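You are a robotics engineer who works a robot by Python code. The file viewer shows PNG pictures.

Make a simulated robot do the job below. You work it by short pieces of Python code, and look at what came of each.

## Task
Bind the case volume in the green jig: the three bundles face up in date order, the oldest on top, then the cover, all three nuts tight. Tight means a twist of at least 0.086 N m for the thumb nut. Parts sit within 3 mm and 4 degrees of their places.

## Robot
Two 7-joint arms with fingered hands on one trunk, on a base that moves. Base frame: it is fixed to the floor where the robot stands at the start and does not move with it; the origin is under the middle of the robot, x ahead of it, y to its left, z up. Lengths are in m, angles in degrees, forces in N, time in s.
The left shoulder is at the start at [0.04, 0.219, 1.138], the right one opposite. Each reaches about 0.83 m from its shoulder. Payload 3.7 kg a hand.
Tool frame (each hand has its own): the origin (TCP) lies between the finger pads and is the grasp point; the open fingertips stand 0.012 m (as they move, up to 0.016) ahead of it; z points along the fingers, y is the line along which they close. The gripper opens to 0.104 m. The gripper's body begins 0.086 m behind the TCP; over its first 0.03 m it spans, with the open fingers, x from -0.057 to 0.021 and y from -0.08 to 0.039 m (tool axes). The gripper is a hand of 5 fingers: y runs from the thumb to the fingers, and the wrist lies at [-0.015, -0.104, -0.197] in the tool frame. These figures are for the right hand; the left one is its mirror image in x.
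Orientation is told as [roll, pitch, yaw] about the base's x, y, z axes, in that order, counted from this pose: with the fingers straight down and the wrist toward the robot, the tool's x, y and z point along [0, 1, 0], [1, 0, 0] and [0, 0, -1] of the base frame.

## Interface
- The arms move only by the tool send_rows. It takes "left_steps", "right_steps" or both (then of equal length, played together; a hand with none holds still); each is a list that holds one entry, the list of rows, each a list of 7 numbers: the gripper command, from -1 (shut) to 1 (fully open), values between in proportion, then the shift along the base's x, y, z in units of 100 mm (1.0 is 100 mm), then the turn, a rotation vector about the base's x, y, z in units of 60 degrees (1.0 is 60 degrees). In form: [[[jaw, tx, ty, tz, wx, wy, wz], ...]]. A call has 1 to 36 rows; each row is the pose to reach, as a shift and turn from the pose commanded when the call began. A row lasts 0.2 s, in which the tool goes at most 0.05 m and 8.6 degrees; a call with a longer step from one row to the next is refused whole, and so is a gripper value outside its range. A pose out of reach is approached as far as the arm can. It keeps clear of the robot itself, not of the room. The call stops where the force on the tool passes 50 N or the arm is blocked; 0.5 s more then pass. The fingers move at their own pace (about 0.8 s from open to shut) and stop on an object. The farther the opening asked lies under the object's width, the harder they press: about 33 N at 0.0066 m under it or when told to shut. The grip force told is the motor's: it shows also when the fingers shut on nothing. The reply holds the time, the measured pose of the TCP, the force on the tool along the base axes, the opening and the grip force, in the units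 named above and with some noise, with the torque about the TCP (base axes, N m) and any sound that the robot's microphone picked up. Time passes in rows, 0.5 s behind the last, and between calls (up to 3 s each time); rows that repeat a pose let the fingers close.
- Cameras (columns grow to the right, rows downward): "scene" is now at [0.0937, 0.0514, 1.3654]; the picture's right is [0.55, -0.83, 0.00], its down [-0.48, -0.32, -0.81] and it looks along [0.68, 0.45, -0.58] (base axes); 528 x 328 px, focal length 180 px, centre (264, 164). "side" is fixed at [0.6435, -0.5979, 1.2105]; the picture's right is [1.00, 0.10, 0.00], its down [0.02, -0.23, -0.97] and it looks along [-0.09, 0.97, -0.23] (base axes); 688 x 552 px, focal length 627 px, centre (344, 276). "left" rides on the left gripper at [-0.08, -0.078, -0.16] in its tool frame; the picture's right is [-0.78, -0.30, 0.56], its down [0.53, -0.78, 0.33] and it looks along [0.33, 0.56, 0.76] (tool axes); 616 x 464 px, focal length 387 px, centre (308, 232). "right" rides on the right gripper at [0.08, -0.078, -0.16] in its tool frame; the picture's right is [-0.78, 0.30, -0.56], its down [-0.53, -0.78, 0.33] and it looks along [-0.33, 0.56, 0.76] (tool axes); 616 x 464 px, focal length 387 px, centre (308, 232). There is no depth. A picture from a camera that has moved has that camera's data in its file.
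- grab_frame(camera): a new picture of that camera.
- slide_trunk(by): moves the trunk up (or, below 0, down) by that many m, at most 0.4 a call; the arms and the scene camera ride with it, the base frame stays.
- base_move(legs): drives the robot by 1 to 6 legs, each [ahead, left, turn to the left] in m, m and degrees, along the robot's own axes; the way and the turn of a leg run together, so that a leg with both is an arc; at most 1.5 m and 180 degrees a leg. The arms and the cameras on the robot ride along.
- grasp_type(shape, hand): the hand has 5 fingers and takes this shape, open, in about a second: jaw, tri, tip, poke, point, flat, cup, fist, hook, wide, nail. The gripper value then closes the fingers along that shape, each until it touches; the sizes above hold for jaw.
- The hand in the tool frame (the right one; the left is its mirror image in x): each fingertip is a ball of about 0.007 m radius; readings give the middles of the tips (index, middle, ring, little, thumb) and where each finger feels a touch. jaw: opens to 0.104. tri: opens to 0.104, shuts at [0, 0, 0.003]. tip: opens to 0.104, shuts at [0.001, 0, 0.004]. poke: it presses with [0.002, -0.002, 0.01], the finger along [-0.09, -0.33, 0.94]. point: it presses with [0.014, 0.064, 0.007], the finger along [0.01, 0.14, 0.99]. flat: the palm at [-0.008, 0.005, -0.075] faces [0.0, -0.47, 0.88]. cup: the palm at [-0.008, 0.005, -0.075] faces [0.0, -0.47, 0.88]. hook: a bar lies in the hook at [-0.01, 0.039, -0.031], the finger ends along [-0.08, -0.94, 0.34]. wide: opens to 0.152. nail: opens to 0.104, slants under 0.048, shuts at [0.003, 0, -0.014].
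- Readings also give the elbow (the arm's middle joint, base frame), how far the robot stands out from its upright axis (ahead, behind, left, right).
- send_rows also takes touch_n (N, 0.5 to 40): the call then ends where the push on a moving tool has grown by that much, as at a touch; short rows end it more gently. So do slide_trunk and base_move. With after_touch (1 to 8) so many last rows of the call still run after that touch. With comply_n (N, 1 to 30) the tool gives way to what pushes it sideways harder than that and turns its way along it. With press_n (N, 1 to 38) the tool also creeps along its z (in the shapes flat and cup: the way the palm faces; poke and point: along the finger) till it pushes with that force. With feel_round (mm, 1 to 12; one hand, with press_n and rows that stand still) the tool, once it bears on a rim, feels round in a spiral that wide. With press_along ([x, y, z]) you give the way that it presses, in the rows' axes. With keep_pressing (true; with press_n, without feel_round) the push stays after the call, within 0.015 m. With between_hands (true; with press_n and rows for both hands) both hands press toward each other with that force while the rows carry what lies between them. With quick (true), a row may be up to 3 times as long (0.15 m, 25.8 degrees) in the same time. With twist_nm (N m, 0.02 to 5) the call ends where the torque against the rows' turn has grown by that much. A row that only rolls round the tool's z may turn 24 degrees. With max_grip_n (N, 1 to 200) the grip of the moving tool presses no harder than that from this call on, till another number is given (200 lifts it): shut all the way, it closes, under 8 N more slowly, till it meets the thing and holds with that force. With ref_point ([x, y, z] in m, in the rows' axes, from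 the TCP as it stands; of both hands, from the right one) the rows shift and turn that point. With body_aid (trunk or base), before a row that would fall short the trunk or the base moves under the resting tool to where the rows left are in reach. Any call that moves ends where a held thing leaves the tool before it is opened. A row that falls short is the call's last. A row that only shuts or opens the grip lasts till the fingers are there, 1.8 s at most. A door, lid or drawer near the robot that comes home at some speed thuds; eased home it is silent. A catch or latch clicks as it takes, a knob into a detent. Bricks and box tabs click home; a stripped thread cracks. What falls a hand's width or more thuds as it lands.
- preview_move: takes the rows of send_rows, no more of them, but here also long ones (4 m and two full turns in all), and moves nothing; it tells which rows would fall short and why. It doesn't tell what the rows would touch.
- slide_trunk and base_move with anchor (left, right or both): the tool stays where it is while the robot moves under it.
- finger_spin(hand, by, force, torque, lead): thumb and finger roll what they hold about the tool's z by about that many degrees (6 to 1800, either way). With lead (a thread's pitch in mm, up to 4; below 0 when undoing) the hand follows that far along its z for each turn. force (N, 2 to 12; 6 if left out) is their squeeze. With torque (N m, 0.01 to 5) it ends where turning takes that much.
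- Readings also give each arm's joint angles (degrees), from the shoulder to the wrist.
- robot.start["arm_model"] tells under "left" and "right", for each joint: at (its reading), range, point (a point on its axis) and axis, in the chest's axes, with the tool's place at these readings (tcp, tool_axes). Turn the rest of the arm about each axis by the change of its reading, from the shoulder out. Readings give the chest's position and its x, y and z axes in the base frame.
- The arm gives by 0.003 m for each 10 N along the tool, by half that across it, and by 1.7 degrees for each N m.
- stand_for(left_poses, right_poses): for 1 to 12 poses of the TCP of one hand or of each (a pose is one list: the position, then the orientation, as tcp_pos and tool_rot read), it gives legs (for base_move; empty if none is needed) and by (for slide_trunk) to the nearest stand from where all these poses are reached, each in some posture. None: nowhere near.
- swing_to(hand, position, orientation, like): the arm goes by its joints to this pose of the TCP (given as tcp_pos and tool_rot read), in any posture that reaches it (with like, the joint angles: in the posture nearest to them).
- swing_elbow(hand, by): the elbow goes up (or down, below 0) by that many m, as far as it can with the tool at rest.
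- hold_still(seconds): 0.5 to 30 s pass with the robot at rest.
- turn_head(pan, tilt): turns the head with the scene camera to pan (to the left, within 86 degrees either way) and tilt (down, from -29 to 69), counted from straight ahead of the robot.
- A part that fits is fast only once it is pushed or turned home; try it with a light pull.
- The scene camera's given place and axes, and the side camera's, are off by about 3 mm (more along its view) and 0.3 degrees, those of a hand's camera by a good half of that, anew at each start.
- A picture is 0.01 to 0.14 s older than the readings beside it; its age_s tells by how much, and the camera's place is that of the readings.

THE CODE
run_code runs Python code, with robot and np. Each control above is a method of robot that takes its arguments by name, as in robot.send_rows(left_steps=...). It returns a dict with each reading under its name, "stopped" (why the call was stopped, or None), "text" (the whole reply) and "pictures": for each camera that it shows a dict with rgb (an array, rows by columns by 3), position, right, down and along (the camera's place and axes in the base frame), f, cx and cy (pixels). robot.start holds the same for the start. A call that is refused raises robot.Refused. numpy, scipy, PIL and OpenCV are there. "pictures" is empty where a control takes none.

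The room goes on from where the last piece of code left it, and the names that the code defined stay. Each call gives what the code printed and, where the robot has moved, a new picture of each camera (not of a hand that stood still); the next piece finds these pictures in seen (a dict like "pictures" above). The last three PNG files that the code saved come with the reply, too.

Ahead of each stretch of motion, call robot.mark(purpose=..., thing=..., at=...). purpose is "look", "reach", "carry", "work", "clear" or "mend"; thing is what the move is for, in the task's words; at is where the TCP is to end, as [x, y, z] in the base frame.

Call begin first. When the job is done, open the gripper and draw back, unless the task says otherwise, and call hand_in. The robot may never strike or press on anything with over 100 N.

Request:
begin()

```text
The code runs in /workdir/runs/start0.
t: 0.0
left_tcp_pos: [0.3527, 0.4403, 1.1986]
left_tool_rot: [0.1, -0.2, 0.1]
left_force: [-0.2, 0.5, 0.2]
left_torque: [-0.04, 0.01, 0.01]
left_opening: 0.1036
left_gripper_force: 0.1
left_shape: jaw
left_fingertips: [[-0.0056, 0.058, 0.0034], [0.0106, 0.0594, 0.0042], [0.0282, 0.0599, -0.0004], [0.043, 0.0568, -0.0192], [-0.0003, -0.0593, 0.0027]]
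left_joint angles: [29.3, 117.2, 0.8, 104.2, 114.7, -76.7, 13.4]
left_elbow: [-0.0145, 0.5005, 1.2728]
right_tcp_pos: [0.291, 0.0506, 1.1984]
right_tool_rot: [0.0, 0.0, 0.1]
right_force: [0.0, 0.0, -0.1]
right_torque: [0.01, 0.0, 0.01]
right_opening: 0.1035
right_gripper_force: 0.0
right_shape: jaw
right_fingertips: [[0.0058, 0.0582, 0.003], [-0.0114, 0.0587, 0.0034], [-0.0279, 0.0588, 0.0], [-0.0431, 0.0576, -0.019], [-0.0001, -0.0593, 0.0019]]
right_joint angles: [131.8, 8.1, -71.8, 108.7, 100.9, -106.1, 102.9]
right_elbow: [0.2743, -0.2439, 1.3545]
trunk travel left (down, up): [-0.375, 0.096]
robot x, y, heading: [0.0041, -0.001, 0.1]
stands out: [0.429, 0.36, 0.575, 0.308]
chest position: [0.0002, 0.0017, 1.1364]
chest axes: [[1.0, 0.0, -0.0004], [0.0, 1.0, -0.0021], [0.0004, 0.0021, 1.0]]
head pan, tilt: [33.5, 35.4]
at 0 s; pictures: scene, right, left, side
```

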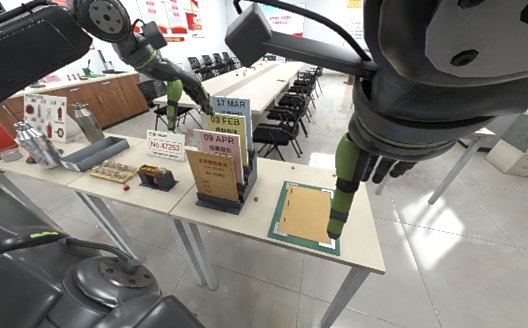

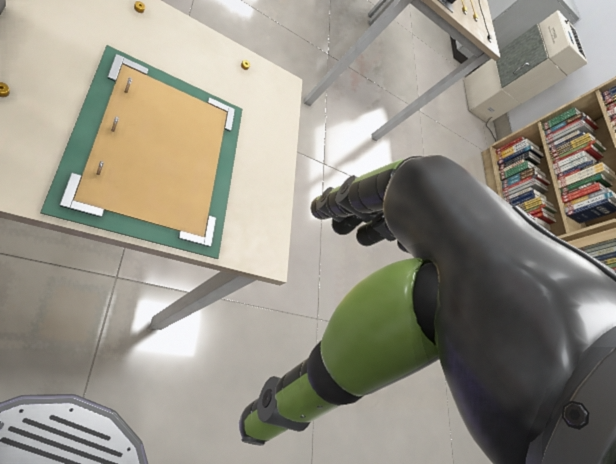

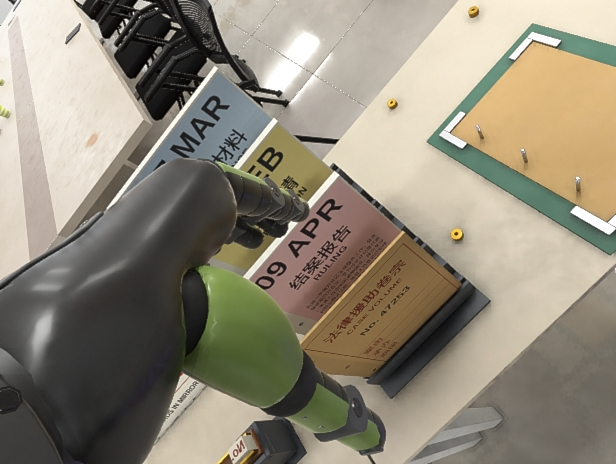

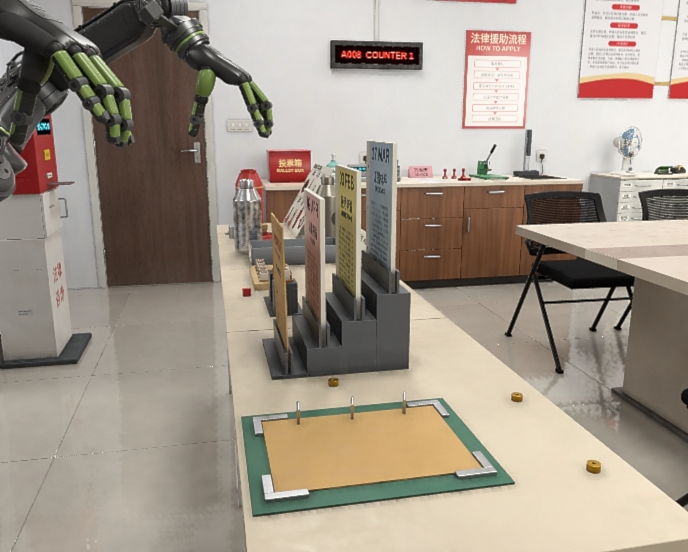

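```python
import numpy as np, cv2, os, json
from PIL import Image
print(os.getcwd())
S=robot.start
print([k for k in S.keys()])
for k,p in S['pictures'].items():
    print(k,{a:(np.round(b,4).tolist() if a!='rgb' else b.shape) for a,b in p.items()})
print(json.dumps(S['arm_model'],default=lambda o:np.array(o).tolist()))
def crop(p,x0,y0,x1,y1,s,name,grid=0):
    im=p['rgb'] if isinstance(p,dict) else p
    c=cv2.resize(np.ascontiguousarray(im[y0:y1,x0:x1]),None,fx=s,fy=s,interpolation=cv2.INTER_CUBIC)
    if grid:
        for x in range((x0//grid+1)*grid,x1,grid):
            X=int((x-x0+0.5)*s); cv2.line(c,(X,0),(X,8),(255,0,0),1); cv2.putText(c,str(x),(X+2,18),0,0.4,(255,0,0),1)
        for y in range((y0//grid+1)*grid,y1,grid):
            Y=int((y-y0+0.5)*s); cv2.line(c,(0,Y),(8,Y),(255,0,0),1); cv2.putText(c,str(y),(10,Y+4),0,0.4,(255,0,0),1)
    Image.fromarray(c).save(name); return c
P0=S['pictures']
crop(P0['side'],230,120,450,400,4,'a.png',20)
crop(P0['side'],230,370,620,530,3,'b.png',20)
crop(P0['scene'],170,85,360,265,5,'c.png',20)
```

```text
/workdir/runs/start0
['stopped', 'text', 't', 'left_tcp_pos', 'left_tool_rot', 'left_force', 'left_torque', 'left_opening', 'left_gripper_force', 'left_shape', 'left_fingertips', 'left_joint angles', 'left_elbow', 'right_tcp_pos', 'right_tool_rot', 'right_force', 'right_torque', 'right_opening', 'right_gripper_force', 'right_shape', 'right_fingertips', 'right_joint angles', 'right_elbow', 'trunk travel left (down, up)', 'robot x, y, heading', 'stands out', 'chest position', 'chest axes', 'head pan, tilt', 'pictures', 'arm_model']
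scene {'position': [0.0937, 0.0514, 1.3654], 'right': [0.5523, -0.8336, 0.0016], 'down': [-0.4838, -0.3221, -0.8138], 'along': [0.6789, 0.4487, -0.5812], 'f': 179.9, 'cx': 264.0, 'cy': 164.0, 'age_s': 0.024, 'rgb': (328, 528, 3)}
right {'position': [0.2134, 0.1293, 1.3589], 'right': [0.2958, -0.7753, 0.5581], 'down': [-0.7766, -0.5354, -0.3322], 'along': [0.5564, -0.3351, -0.7604], 'f': 387.2, 'cx': 308.0, 'cy': 232.0, 'age_s': 0.043, 'rgb': (464, 616, 3)}
left {'position': [0.2749, 0.3598, 1.3599], 'right': [-0.2941, -0.777, -0.5565], 'down': [-0.777, 0.5335, -0.3342], 'along': [0.5566, 0.3341, -0.7606], 'f': 387.2, 'cx': 308.0, 'cy': 232.0, 'age_s': 0.025, 'rgb': (464, 616, 3)}
side {'position': [0.6435, -0.5979, 1.2105], 'right': [0.9954, 0.0955, 0.0], 'down': [0.0224, -0.2333, -0.9721], 'along': [-0.0929, 0.9677, -0.2344], 'f': 626.6, 'cx': 344.0, 'cy': 276.0, 'age_s': 0.11, 'rgb': (552, 688, 3)}
{"left": {"at": [29.29, 117.19, 0.83, 104.24, 114.69, -76.72, 13.43], "range": [[-66.0, 170.0], [-23.0, 147.0], [-147.0, 147.0], [2.0, 144.0], [-164.0, 164.0], [-115.0, 115.0], [-172.0, 172.0]], "point": [[0.0396, 0.1482, 0.0009], [0.0396, 0.2167, 0.0011], [0.0183, 0.3013, 0.0392], [-0.014, 0.4984, 0.1381], [0.0696, 0.4944, 0.1845], [0.2476, 0.4494, 0.2616], [0.2808, 0.4497, 0.2177]], "axis": [[0.0, -1.0, -0.0021], [0.872, -0.001, 0.4896], [0.2237, -0.8887, -0.4003], [0.4481, 0.4585, -0.7675], [-0.894, 0.226, -0.3869], [-0.1836, -0.9724, -0.1439], [-0.6032, -0.0041, 0.7976]], "slides": [false, false, false, false, false, false, false], "tcp": [0.3524, 0.4354, 0.0644], "tool_axes": [[-0.0017, 1.0, 0.0039], [1.0, 0.0017, 0.0017], [0.0017, 0.0039, -1.0]]}, "right": {"at": [131.81, 8.15, -71.77, 108.73, 100.87, -106.09, 102.91], "range": [[-66.0, 170.0], [-23.0, 147.0], [-147.0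, 147.0], [2.0, 144.0], [-164.0, 164.0], [-115.0, 115.0], [-172.0, 172.0]], "point": [[0.0396, -0.1531, 0.0003], [0.0396, -0.2216, 0.0001], [0.1098, -0.2352, 0.0629], [0.2714, -0.2482, 0.2159], [0.2529, -0.1572, 0.2395], [0.1853, 0.0291, 0.2586], [0.2184, 0.0293, 0.2147]], "axis": [[0.0, -1.0, -0.0021], [0.6669, 0.0016, -0.7452], [0.7376, -0.1431, 0.6598], [-0.6664, -0.3112, 0.6775], [-0.3395, 0.9357, 0.0959], [0.7775, 0.2218, 0.5884], [0.6027, 0.0043, -0.798]], "slides": [false, false, false, false, false, false, false], "tcp": [0.2899, 0.0451, 0.0615], "tool_axes": [[-0.0012, 1.0, 0.0044], [1.0, 0.0012, 0.0011], [0.0011, 0.0044, -1.0]]}}
at 0 s; pictures: a.png, b.png, c.png
```

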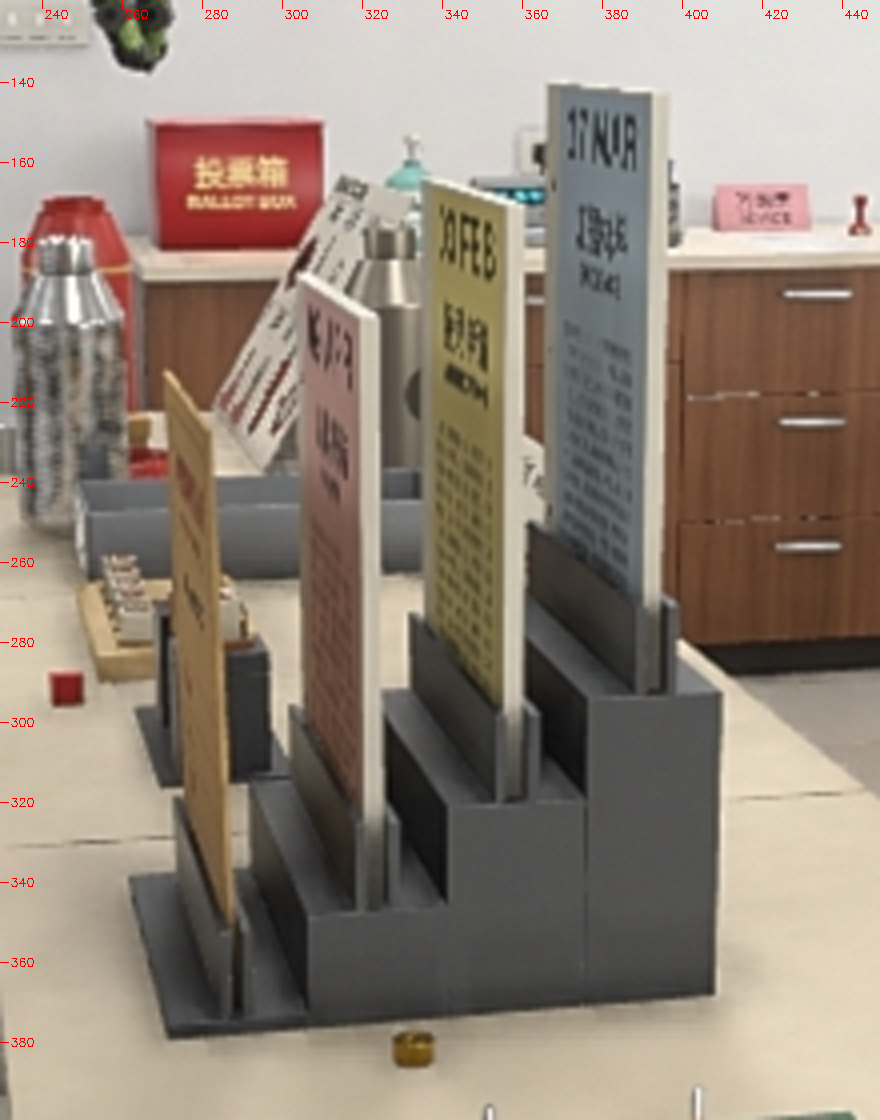

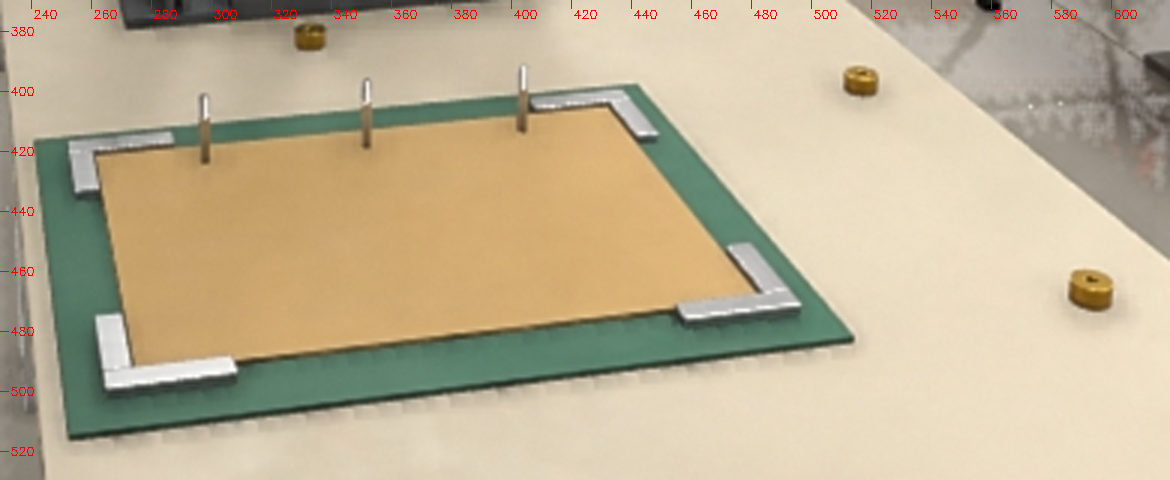

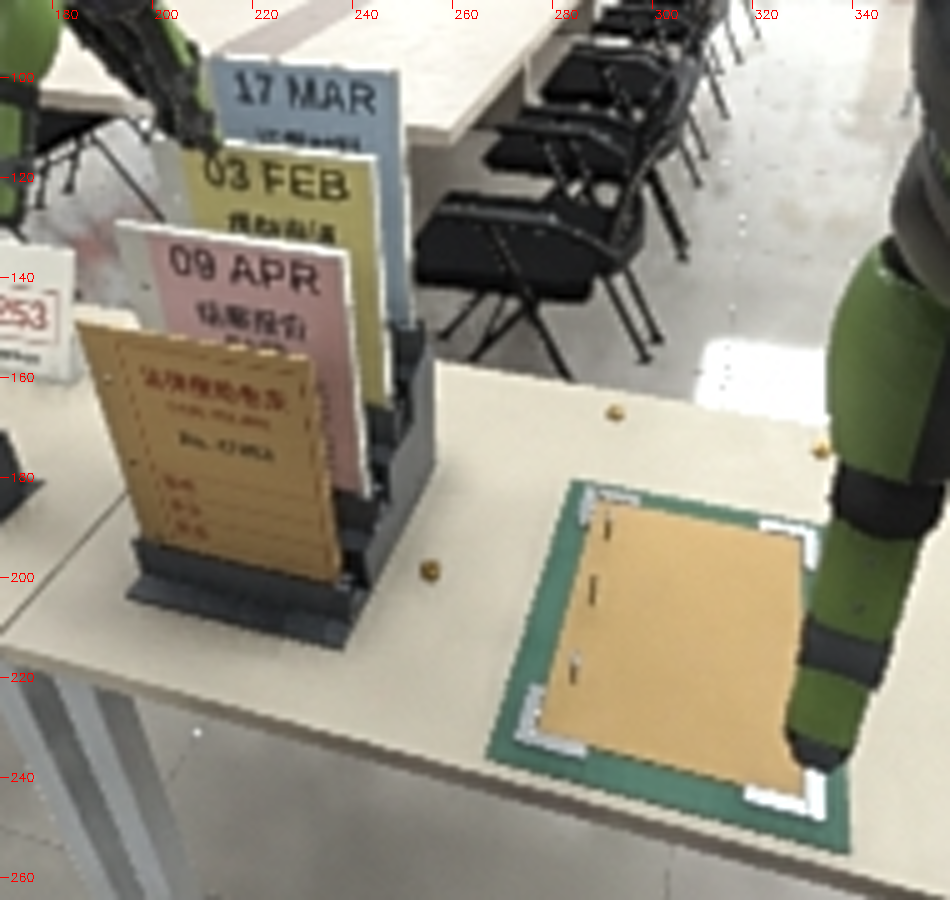

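```python
crop(P0['right'],0,0,270,270,4,'a.png',20)
crop(P0['left'],376,0,616,260,4,'b.png',20)
crop(P0['left'],120,50,500,410,3,'c.png',20)
```

```text
at 0 s; pictures: a.png, b.png, c.png
```

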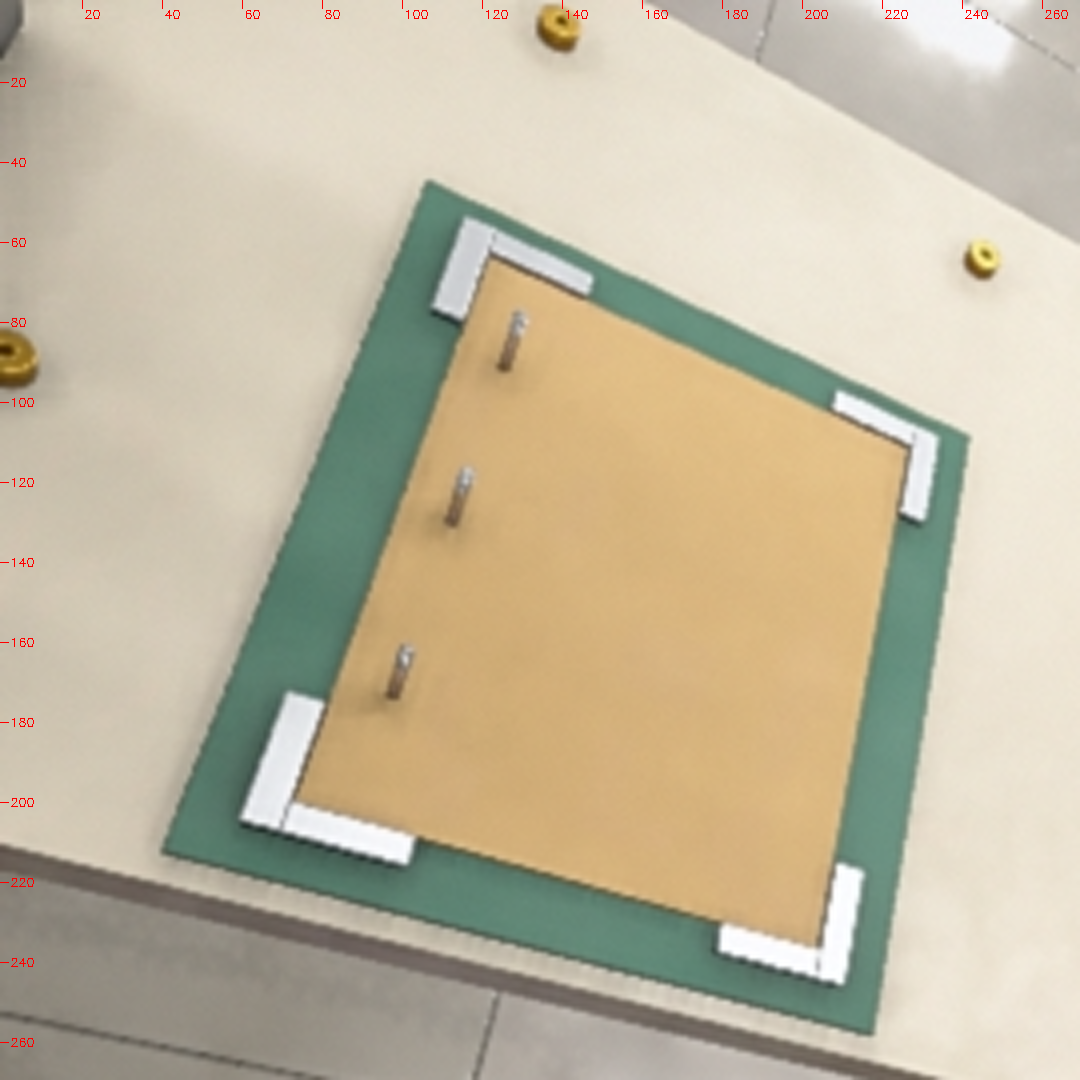

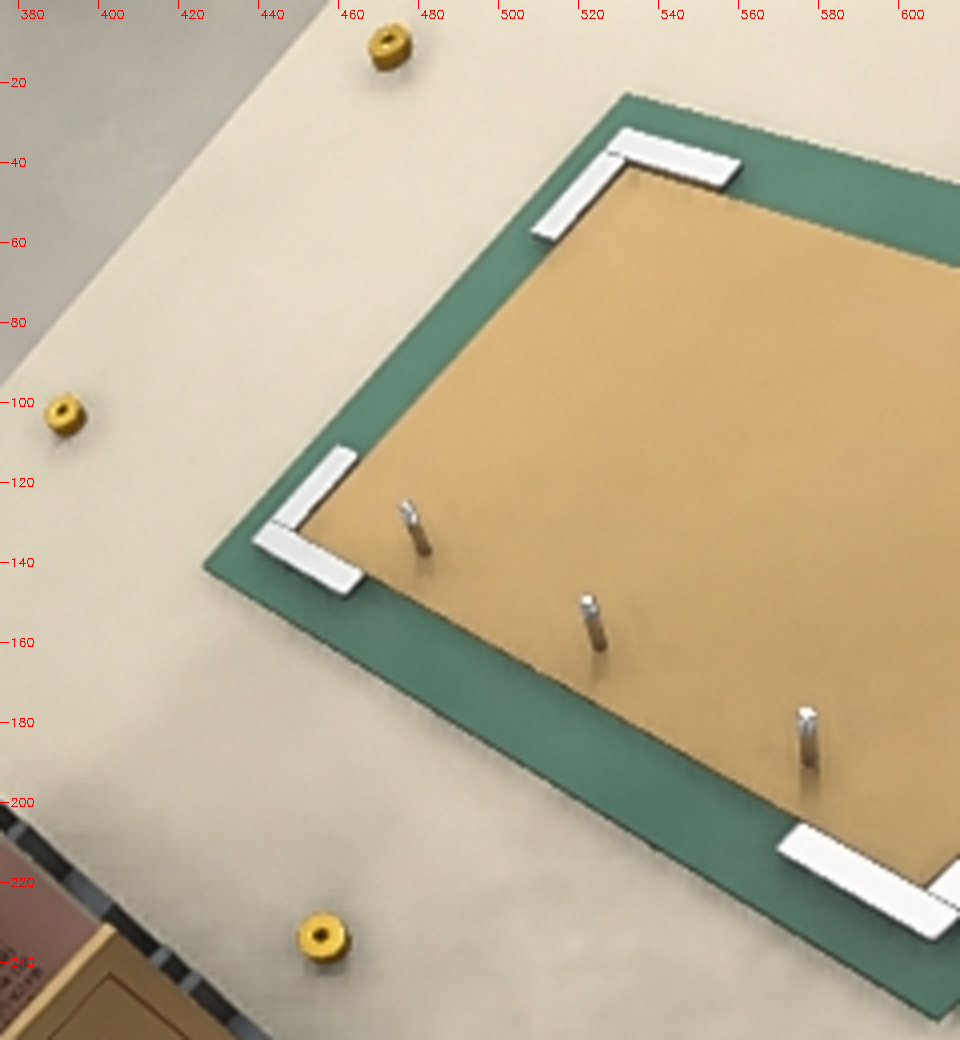

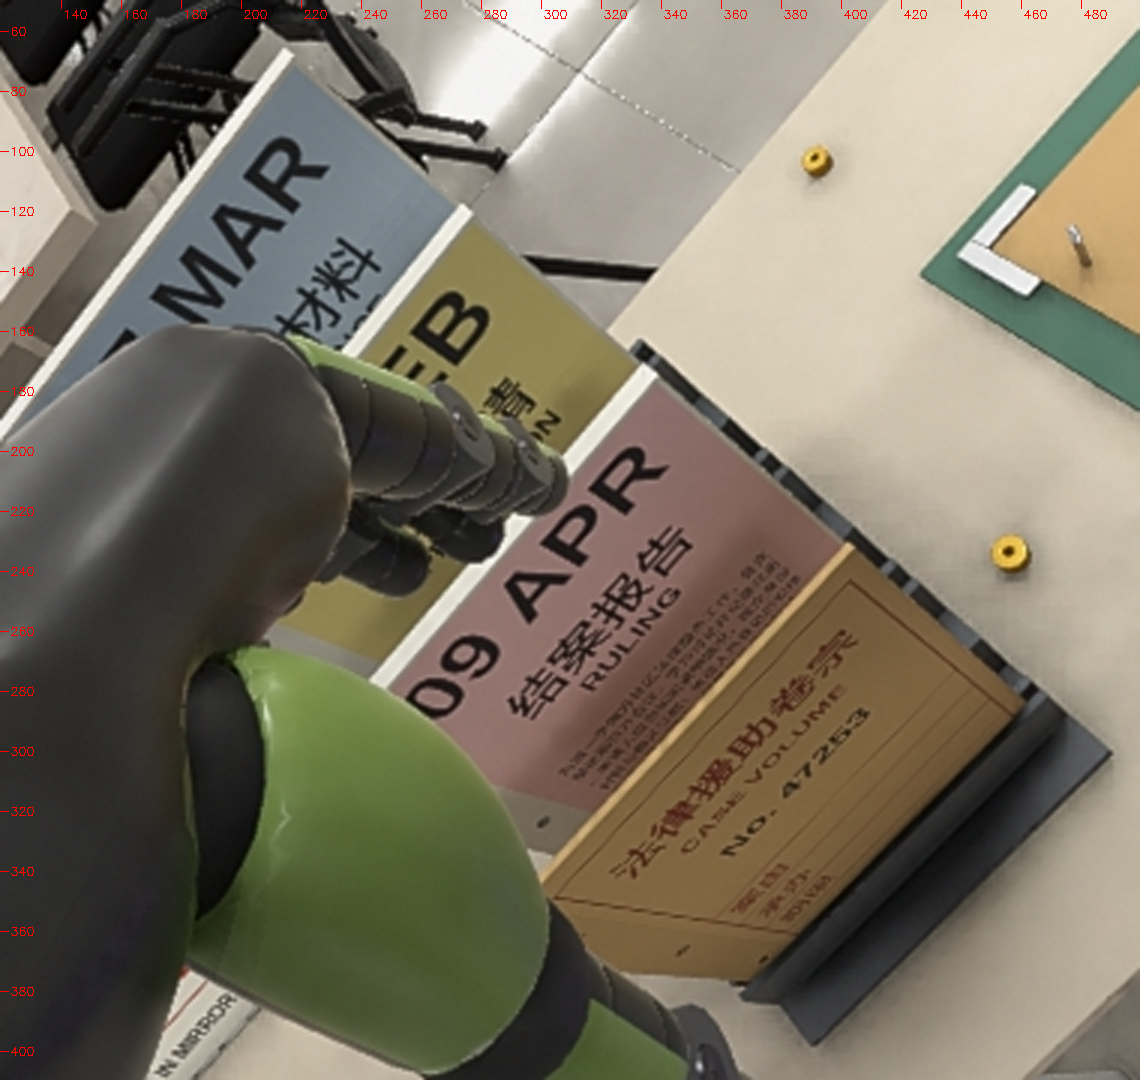

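```python
def ray(p,u,v):
    d=np.array(p['along'])+np.array(p['right'])*(u-p['cx'])/p['f']+np.array(p['down'])*(v-p['cy'])/p['f']
    return np.array(p['position'],float),d/np.linalg.norm(d)
def proj(p,X):
    d=np.array(X,float)-np.array(p['position']); z=d@np.array(p['along'])
    return np.stack([p['cx']+p['f']*(d@np.array(p['right']))/z,p['cy']+p['f']*(d@np.array(p['down']))/z],-1)
def tri(obs):
    A=np.zeros((3,3));b=np.zeros(3)
    for p,u,v in obs:
        o,d=ray(p,u,v);M=np.eye(3)-np.outer(d,d);A+=M;b+=M@o
    X=np.linalg.solve(A,b)
    return X,[np.round(proj(p,X)-[u,v],1).tolist() for p,u,v in obs]
def onz(p,u,v,z):
    o,d=ray(p,u,v);return o+d*(z-o[2])/d[2]
R_=lambda X,Y:(P0['right'],X/4,Y/4)
L_=lambda X,Y:(P0['left'],376+X/4,Y/4)
L2=lambda X,Y:(P0['left'],120+X/3,50+Y/3)
SB=lambda X,Y:(P0['side'],230+X/3,370+Y/3)
SA=lambda X,Y:(P0['side'],230+X/4,120+Y/4)
SC=lambda X,Y:(P0['scene'],170+X/5,85+Y/5)
pts={
'jig far left':[R_(428,180),L_(204,565),SB(637,84),SC(573,480)],
'jig far right':[R_(970,437),L_(627,93),SB(853,338)],
'jig near left':[R_(162,851),L_(938,1019),SB(34,140),SC(487,757)],
'jig near right':[R_(873,1033),SB(69,436),SC(849,852)],
'post far base':[R_(505,368),L_(425,552),SB(523,130)],
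'post mid base':[R_(452,522),L_(600,648),SB(367,146)],
'post near base':[R_(394,694),L_(810,764),SB(205,162)],
'post far top':[R_(520,317),L_(407,505),SB(523,66)],
'post mid top':[R_(466,472),L_(588,600),SB(367,80)],
'post near top':[R_(406,651),L_(807,713),SB(205,95)],
'nutA top':[R_(6,350),L_(322,935),SB(310,30)],
'nutB top':[R_(561,21),L_(62,410),SB(861,73)],
'nutC top':[R_(985,254),L_(388,39),SB(1092,279)],
'in far left':[R_(489,258),L_(299,530),SB(610,106)],
'in far right':[R_(910,448),L_(628,163),SB(759,293)],
'in near left':[R_(294,801),L_(926,887),SB(95,153)],
'in near right':[R_(820,947),SB(131,367)],
'MAR top right front':[L2(293,58),SA(650,94),SC(397,72)],
'FEB top right front':[L2(472,214),SA(507,207),SC(375,157)],
'APR top right front':[L2(657,373),SA(361,315),SC(350,252)],
'cov top right front':[L2(855,549),SA(207,416),SC(311,357)],
'MAR top left front':[SA(548,86),SC(198,57)],
'FEB top left front':[SA(421,181),SC(152,140)],
'APR top left front':[SA(298,275),SC(116,222)],
'cov top left front':[SA(164,372),SC(76,323)],
'rack near right':[L2(1111,752),SA(168,1036),SC(343,648)],
'rack near left':[L2(815,1045),SA(128,878),SC(127,598)],
}
T={}
for k,o in pts.items():
    X,e=tri(o);T[k]=X;print(k,np.round(X,4),e)
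```

```text
jig far left [0.7112 0.3386 0.7859] [[-0.7, 1.2], [0.5, -0.5], [0.0, 0.7], [-0.1, -0.7]]
jig far right [0.7857 0.1031 0.787 ] [[-0.3, 0.6], [-0.1, -0.3], [0.6, -0.6]]
jig near left [0.409  0.2448 0.7866] [[-1.5, 1.1], [-0.1, -1.4], [0.4, -0.0], [-0.0, -0.1]]
jig near right [0.4839 0.0105 0.7854] [[-1.7, 1.0], [1.2, -0.8], [0.8, -0.0]]
post far base [0.6512 0.27   0.791 ] [[-1.0, 0.3], [0.1, -1.0], [0.2, 0.0]]
post mid base [0.5752 0.2465 0.7904] [[-1.2, 0.6], [-0.0, -1.2], [0.2, -0.1]]
post near base [0.4989 0.2229 0.7902] [[-1.7, 1.2], [-0.2, -1.9], [0.4, -0.1]]
post far top [0.6503 0.27   0.8253] [[-0.7, 0.1], [0.2, -0.6], [0.1, 0.1]]
post mid top [0.5748 0.2466 0.8253] [[-0.8, 0.6], [-0.2, -0.9], [0.1, -0.1]]
post near top [0.4992 0.2227 0.8251] [[-0.9, 0.6], [-0.2, -1.0], [0.1, -0.0]]
nutA top [0.5322 0.3811 0.793 ] [[-1.8, 0.7], [0.2, -1.2], [0.4, -0.1]]
nutB top [0.8299 0.35   0.7937] [[-0.8, 0.0], [0.3, -0.5], [0.4, -0.2]]
nutC top [0.8912 0.1466 0.7939] [[-0.2, 0.3], [0.1, -0.2], [0.3, -0.4]]
in far left [0.6949 0.3018 0.7908] [[-0.2, 0.1], [-0.2, -0.4], [-0.2, 0.2]]
in far right [0.7502 0.1239 0.7927] [[-0.5, 0.3], [0.3, -0.5], [0.6, -0.4]]
in near left [0.4446 0.224  0.7918] [[-1.2, 1.0], [-0.4, -1.4], [0.3, -0.1]]
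in near right [0.5011 0.0447 0.7939] [[-0.2, 1.3], [1.6, -0.9]]
MAR top right front [0.6223 0.4655 1.1792] [[1.8, 0.7], [0.0, 0.9], [-0.2, -0.9]]
FEB top right front [0.5653 0.4459 1.1349] [[1.6, -1.2], [0.5, 0.2], [-0.6, -0.2]]
APR top right front [0.5068 0.4257 1.0913] [[1.8, -2.5], [0.4, 0.7], [-1.0, -0.2]]
cov top right front [0.4427 0.4072 1.0497] [[-0.0, -2.6], [-1.0, 1.7], [-0.6, -0.6]]
MAR top left front [0.5702 0.6152 1.178 ] [[-0.4, 1.0], [0.0, -0.6]]
FEB top left front [0.5097 0.6097 1.1331] [[-0.6, 1.3], [0.0, -0.7]]
APR top left front [0.4528 0.594  1.091 ] [[-0.2, 0.4], [0.0, -0.2]]
cov top left front [0.3902 0.5736 1.0457] [[-0.5, 0.8], [0.0, -0.5]]
rack near right [0.4246 0.3922 0.7858] [[0.2, -0.9], [0.3, -0.2], [-0.4, 0.2]]
rack near left [0.3644 0.5781 0.7888] [[1.0, -1.1], [-0.1, 0.7], [-0.6, -0.4]]
at 0 s; pictures: none, as the robot has not moved
```

```python
def stack(cam,n=8):
    ps=[robot.grab_frame(camera=cam) for i in range(n)]
    ps=[q['pictures'][cam] for q in ps]
    p=dict(ps[-1]); p['rgb']=np.mean([q['rgb'].astype(float) for q in ps],0).round().astype(np.uint8)
    for k in ['position','right','down','along']: p[k]=np.mean([q[k] for q in ps],0)
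    return p,ps
sd,ps=stack('side'); lf,pl=stack('left')
print([q['position'] for q in pl])
a=crop(sd,285,370,420,430,8,'a.png',10)
b=crop(lf,280,300,400,400,8,'b.png',10)
c=crop(sd,150,0,300,150,7,'c.png',10)
# tool grid on the left hand
tcp=np.array(S['left_tcp_pos'])
for y in np.arange(-0.12,0.081,0.02):
    for z in np.arange(-0.2,0.021,0.02):
        u=proj(sd,tcp+[y,0,-z]); cv2.circle(c,(int((u[0]-150)*7),int(u[1]*7)),3 if abs(y)>1e-6 and abs(z)>1e-6 else 5,(255,0,255),-1)
Image.fromarray(c).save('c.png')
print(robot.grab_frame(camera='side')['t'])
```

```text
[array([0.2749, 0.3598, 1.3599]), array([0.2749, 0.3598, 1.3599]), array([0.2749, 0.3598, 1.3599]), array([0.2749, 0.3598, 1.3599]), array([0.2749, 0.3598, 1.3599]), array([0.2749, 0.3598, 1.3599]), array([0.2749, 0.3598, 1.3599]), array([0.2749, 0.3598, 1.3599])]
Traceback (most recent call last):
  File "code4", line 19, in <module>
    print(robot.grab_frame(camera='side')['t'])
          ~~~~~~~~~~~~~~~~~~~~~~~~~~~~~~~^^^^^
KeyError: 't'
at 0 s; pictures: a.png, b.png, c.png
```

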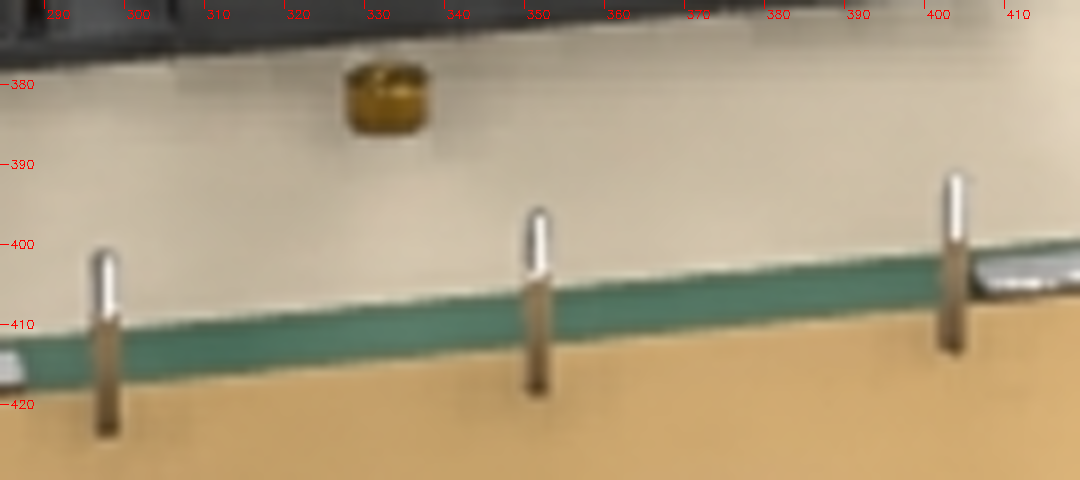

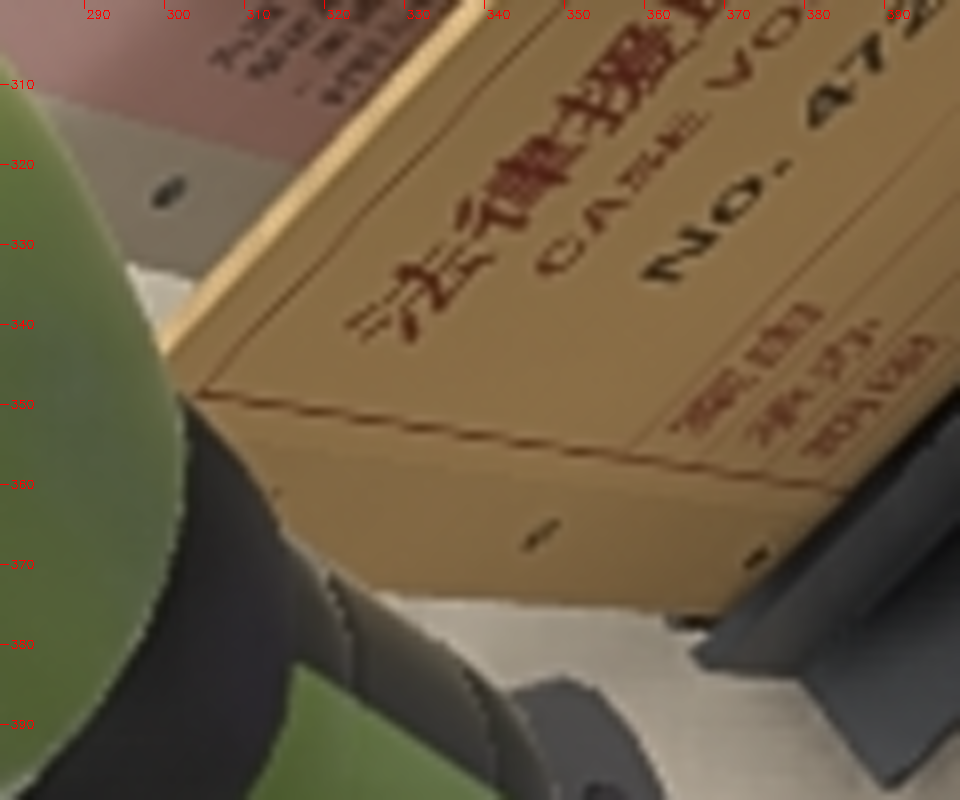

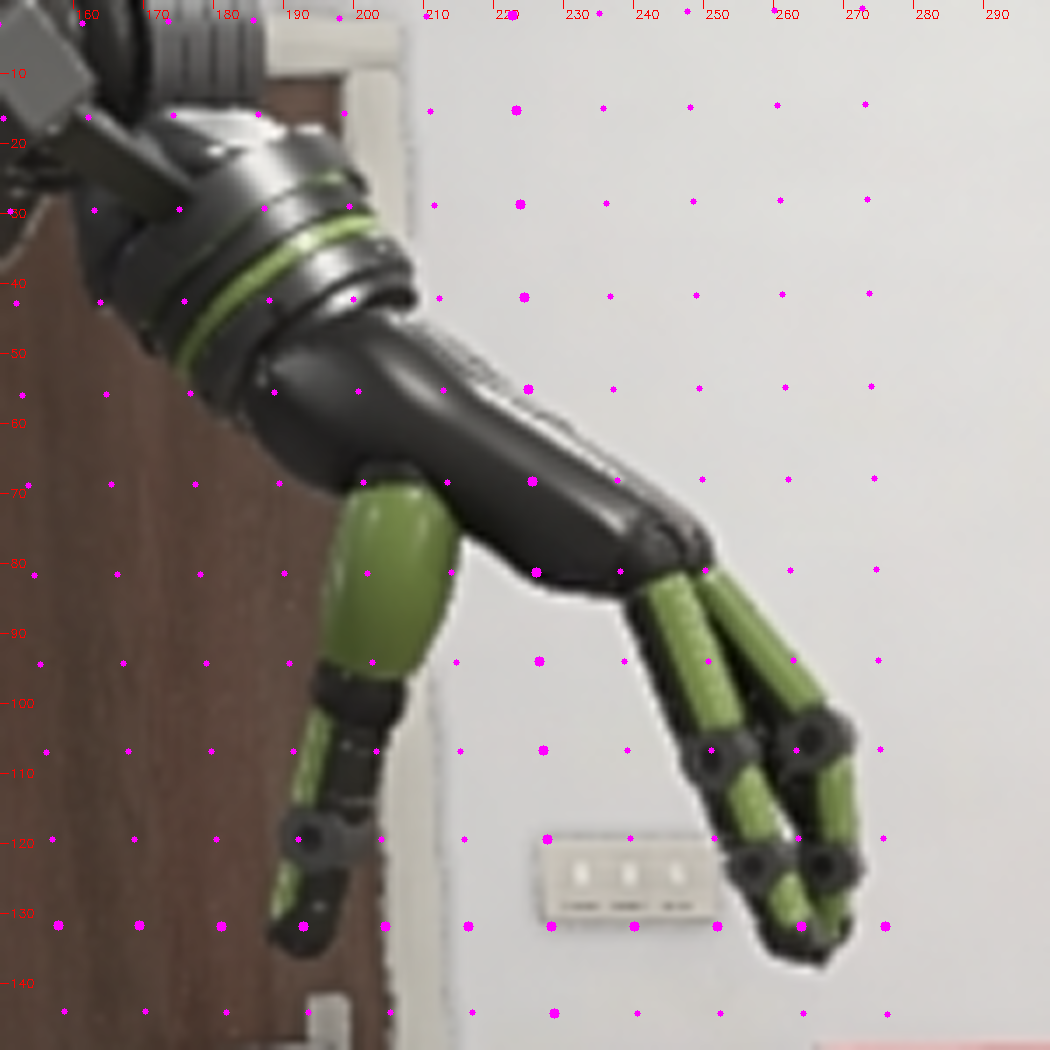

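```python
TH=np.radians(17.3)
def Rz(a): c,s=np.cos(a),np.sin(a); return np.array([[c,-s,0],[s,c,0],[0,0,1.]])
RT=Rz(TH)
toT=lambda X:np.array(X)@RT
toB=lambda X:np.array(X)@RT.T
np.set_printoptions(precision=4,suppress=True,linewidth=160)
for k,v in T.items(): print(k,toT(v))
print('legs')
for n,(c,u,v) in {'R leg foot(right cam)':('right',155,327),'R leg foot(scene)':('scene',326,325),'L leg foot':('scene',213,289),'L2 foot':('scene',199,286),'L leg foot(left)':('left',500,418)}.items():
    print(n,toT(onz(P0[c],u,v,0)))
print('table corners')
for u,v in [(286,281),(302,79),(0,211)]: print(toT(onz(P0['right'],u,v,0.783)))
for z in (0.15,0.25,0.35,0.45):
    print(z,[onz(P0['right'],u,v,z)[:2] for u,v in [(0,403),(30,395),(80,396),(115,410),(140,440),(146,463)]])
crop(P0['right'],0,250,320,464,3,'a.png',20)
crop(P0['scene'],0,164,400,328,3,'b.png',20)
```

```text
jig far left [0.7798 0.1118 0.7859]
jig far right [ 0.7808 -0.1353  0.787 ]
jig near left [0.4633 0.1121 0.7866]
jig near right [ 0.4652 -0.1338  0.7854]
post far base [0.702  0.0642 0.791 ]
post mid base [0.6225 0.0643 0.7904]
post near base [0.5426 0.0644 0.7902]
post far top [0.7011 0.0644 0.8253]
post mid top [0.6222 0.0645 0.8253]
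post near top [0.5428 0.0642 0.8251]
nutA top [0.6215 0.2055 0.793 ]
nutB top [0.8964 0.0874 0.7937]
nutC top [ 0.8945 -0.125   0.7939]
in far left [0.7532 0.0815 0.7908]
in far right [ 0.7531 -0.1048  0.7927]
in near left [0.4911 0.0817 0.7918]
in near right [ 0.4917 -0.1063  0.7939]
MAR top right front [0.7325 0.2594 1.1792]
FEB top right front [0.6723 0.2577 1.1349]
APR top right front [0.6104 0.2557 1.0913]
cov top right front [0.5438 0.2571 1.0497]
MAR top left front [0.7273 0.4178 1.178 ]
FEB top left front [0.668  0.4305 1.1331]
APR top left front [0.6089 0.4325 1.091 ]
cov top left front [0.5431 0.4316 1.0457]
rack near right [0.522  0.2482 0.7858]
rack near left [0.5198 0.4436 0.7888]
legs
R leg foot(right cam) [ 0.4853 -0.2302  0.    ]
R leg foot(scene) [ 0.4999 -0.2405  0.    ]
L leg foot [0.4796 0.4795 0.    ]
L2 foot [0.469  0.5782 0.    ]
L leg foot(left) [0.4794 0.4715 0.    ]
table corners
[ 0.4594 -0.2671  0.783 ]
[ 0.9525 -0.2667  0.783 ]
[0.4554 0.1515 0.783 ]
0.15 [array([0.1938, 0.1697]), array([0.2293, 0.1257]), array([0.2658, 0.0257]), array([ 0.2661, -0.0684]), array([ 0.2245, -0.1638]), array([ 0.1823, -0.2055])]
0.25 [array([0.1955, 0.1664]), array([0.228, 0.126]), array([0.2615, 0.0343]), array([ 0.2618, -0.052 ]), array([ 0.2236, -0.1395]), array([ 0.1849, -0.1778])]
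0.35 [array([0.1971, 0.163 ]), array([0.2267, 0.1263]), array([0.2571, 0.0429]), array([ 0.2574, -0.0357]), array([ 0.2227, -0.1153]), array([ 0.1874, -0.1501])]
0.45 [array([0.1987, 0.1597]), array([0.2253, 0.1266]), array([0.2528, 0.0514]), array([ 0.253 , -0.0193]), array([ 0.2218, -0.0911]), array([ 0.19  , -0.1224])]
at 0 s; pictures: a.png, b.png
```

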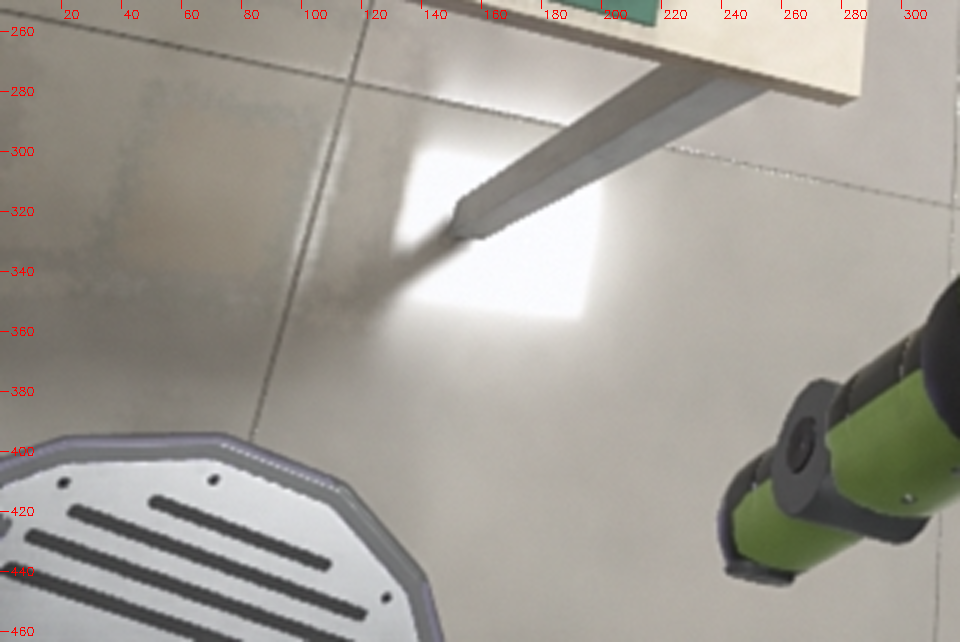

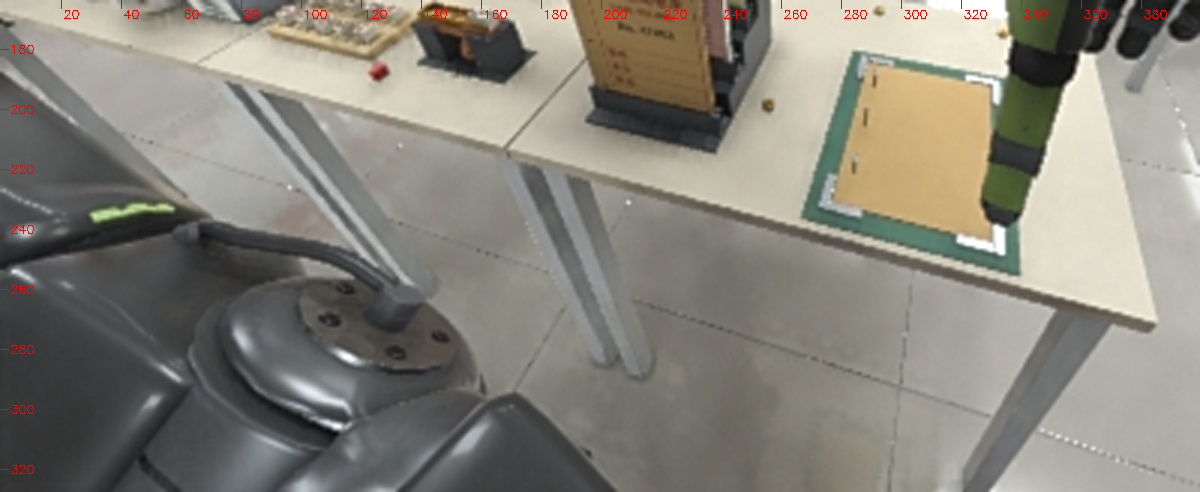

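```python
from scipy.spatial.transform import Rotation as Ro
from scipy.optimize import least_squares
R0=np.array([[0,1,0],[1,0,0],[0,0,-1.]]).T
def rpy2R(r): return Ro.from_euler('xyz',r,degrees=True).as_matrix()@R0
def R2rpy(R): return Ro.from_matrix(R@R0.T).as_euler('xyz',degrees=True)
AM=S['arm_model']
def fk(h,q):
    m=AM[h];R=np.eye(3);t=np.zeros(3);P=[]
    for i in range(7):
        a=np.array(m['axis'][i]);p=np.array(m['point'][i]);P.append(R@p+t)
        Ri=Ro.from_rotvec(a/np.linalg.norm(a)*np.radians(q[i]-m['at'][i])).as_matrix()
        t=t+R@(p-Ri@p);R=R@Ri
    return R@np.array(m['tcp'])+t,R@np.array(m['tool_axes']).T,P
def ik(h,p,R,q0,elb=None,w=0.0002):
    lo,hi=np.array(AM[h]['range']).T
    def f(q):
        pp,RR,P=fk(h,q)
        r=[(pp-p)*10,Ro.from_matrix(RR@R.T).as_rotvec(),w*(q-q0)]
        if elb is not None: r.append([0.5*(P[3][2]-elb)])
        return np.concatenate(r)
    s=least_squares(f,np.clip(q0,lo+1,hi-1),bounds=(lo,hi))
    pp,RR,P=fk(h,s.x)
    return s.x,np.linalg.norm(pp-p),P
def axes(y,z):
    y=np.array(y,float);z=np.array(z,float);z/=np.linalg.norm(z);y-=z*(y@z);y/=np.linalg.norm(y);return np.stack([np.cross(y,z),y,z],1)
Rrack=axes([1,0,0],[0,1,0]); Rflat=axes([0,0,-1],[0,1,0])
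def Rx(d): return Ro.from_euler('x',d,degrees=True).as_matrix()
def Ry(d): return Ro.from_euler('y',d,degrees=True).as_matrix()
def Rzd(d): return Rz(np.radians(d))
poses={'cov':([0.545,0.28,0.93],Rrack),'APR':([0.613,0.28,0.97],Rrack),'MAR':([0.735,0.28,1.06],Rrack),
'place':([0.627,-0.08,0.85],Rx(-9)@Rflat),'nutA':([0.62,0.205,0.79],Rzd(30)@R0),'nutB':([0.896,0.087,0.79],Rzd(20)@R0),'nutC':([0.895,-0.125,0.79],R0),'pnear':([0.542,0.064,0.82],Rzd(20)@R0)}
for bx,by,hd in [(0.22,0.04,0),(0.2,0.04,10)]:
    print('stand',bx,by,hd)
    Rb=Rzd(hd)
    for k,(p,R) in poses.items():
        pc=Rb.T@(np.array(p)-[bx,by,1.1364]);Rc=Rb.T@R
        for el in (-0.25,-0.1):
            q,e,P=ik('right',pc,Rc,np.array([30,20,-20,90,0,0,0.]),elb=el)
            print(k,np.round(q),round(e,4),'elbow',Rb@P[3]+[bx,by,1.1364])
```

```text
stand 0.22 0.04 0
cov [-19. -23. -37. 108.  35. -32.  28.] 0.0 elbow [ 0.1826 -0.046   0.8597]
cov [-19. -23. -37. 108.  35. -31.  28.] 0.0001 elbow [ 0.1822 -0.046   0.8598]
APR [ -2. -23. -34. 104.  28. -36.  46.] 0.0 elbow [ 0.2674 -0.0466  0.849 ]
APR [ -2. -23. -34. 104.  28. -36.  46.] 0.0 elbow [ 0.2674 -0.0466  0.849 ]
MAR [ 29. -23. -27.  89.  29. -40.  62.] 0.0 elbow [ 0.416  -0.0488  0.8939]
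MAR [ 68.   7. -80.  89.  -9. -26. 165.] 0.0 elbow [ 0.5542 -0.1994  1.0189]
place [ 17.  36. -16. 108. -99.  89. -58.] 0.0 elbow [ 0.3534 -0.3649  0.8945]
place [ 51.  61. -70. 108. -75.  54. -60.] 0.0 elbow [ 0.3952 -0.45    1.0339]
nutA [ 15. -23. -42.  93. -15. -83.  12.] 0.0 elbow [ 0.3457 -0.0446  0.863 ]
nutA [ 15. -23. -43.  93. -15. -83.  12.] 0.0002 elbow [ 0.3469 -0.0446  0.8634]
nutB [ 60. -19. -12.  28.  -1. -52.   3.] 0.0008 elbow [ 0.5283 -0.0746  1.0049]
nutB [ 65. -14. -39.  24.  23. -50.  11.] 0.0001 elbow [ 0.5421 -0.092   1.0219]
nutC [ 46.  -2.  -5.  58.  -2. -68.   6.] 0.0001 elbow [ 0.5028 -0.1667  0.9325]
nutC [ 68.  23. -76.  58.  46. -54.  43.] 0.0 elbow [ 0.5395 -0.2863  1.0283]
pnear [  34.   15.  -69.  129.    8. -103.   57.] 0.0 elbow [ 0.4381 -0.2459  0.8817]
pnear [  71.   18. -101.  129.   28.  -91.   93.] 0.0 elbow [ 0.5484 -0.2617  1.0308]
stand 0.2 0.04 10
cov [-17. -23. -29. 112.  34. -31.  30.] 0.0 elbow [ 0.1864 -0.0519  0.8565]
cov [-17. -23. -29. 112.  34. -30.  30.] 0.0001 elbow [ 0.186  -0.052   0.8566]
APR [ -2. -23. -24. 109.  28. -37.  45.] 0.0 elbow [ 0.2643 -0.0395  0.8477]
APR [ 51.  19. -84. 109. -31. -44. 172.] 0.0002 elbow [ 0.5272 -0.2101  0.9438]
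MAR [ 28. -22. -14.  94.  28. -45.  57.] 0.0 elbow [ 0.4066 -0.0226  0.8872]
MAR [ 67.  19. -77.  94. -10. -30. 167.] 0.0 elbow [ 0.5714 -0.2036  1.0201]
place [  5.  40.  -1. 111. -98.  89. -58.] 0.0 elbow [ 0.3526 -0.3627  0.8942]
place [ 27.  70. -46. 111. -75.  53. -60.] 0.0 elbow [ 0.395  -0.4491  1.0363]
nutA [ 35.   0. -57.  98.   6. -87.  41.] 0.0 elbow [ 0.4617 -0.1236  0.882 ]
nutA [ 71.   9. -97.  98.  33. -73.  79.] 0.0 elbow [ 0.5761 -0.1479  1.0305]
nutB [ 54.  -9.  -8.  42.  -0. -60.   2.] 0.0003 elbow [ 0.5299 -0.0735  0.9702]
nutB [ 68.   8. -71.  41.  47. -50.  28.] 0.0 elbow [ 0.5739 -0.1422  1.0259]
nutC [ 42.   6.   2.  65.  -0. -71.   5.] 0.0001 elbow [ 0.5065 -0.1649  0.9163]
nutC [ 65.  36. -73.  65.  45. -55.  47.] 0.0 elbow [ 0.5476 -0.2994  1.0288]
pnear [  30.   22.  -63.  133.    7. -105.   59.] 0.0 elbow [ 0.4519 -0.2462  0.8816]
pnear [ 69.  28. -99. 133.  27. -93.  96.] 0.0 elbow [ 0.565  -0.2552  1.0302]
at 0 s; pictures: none, as the robot has not moved
```

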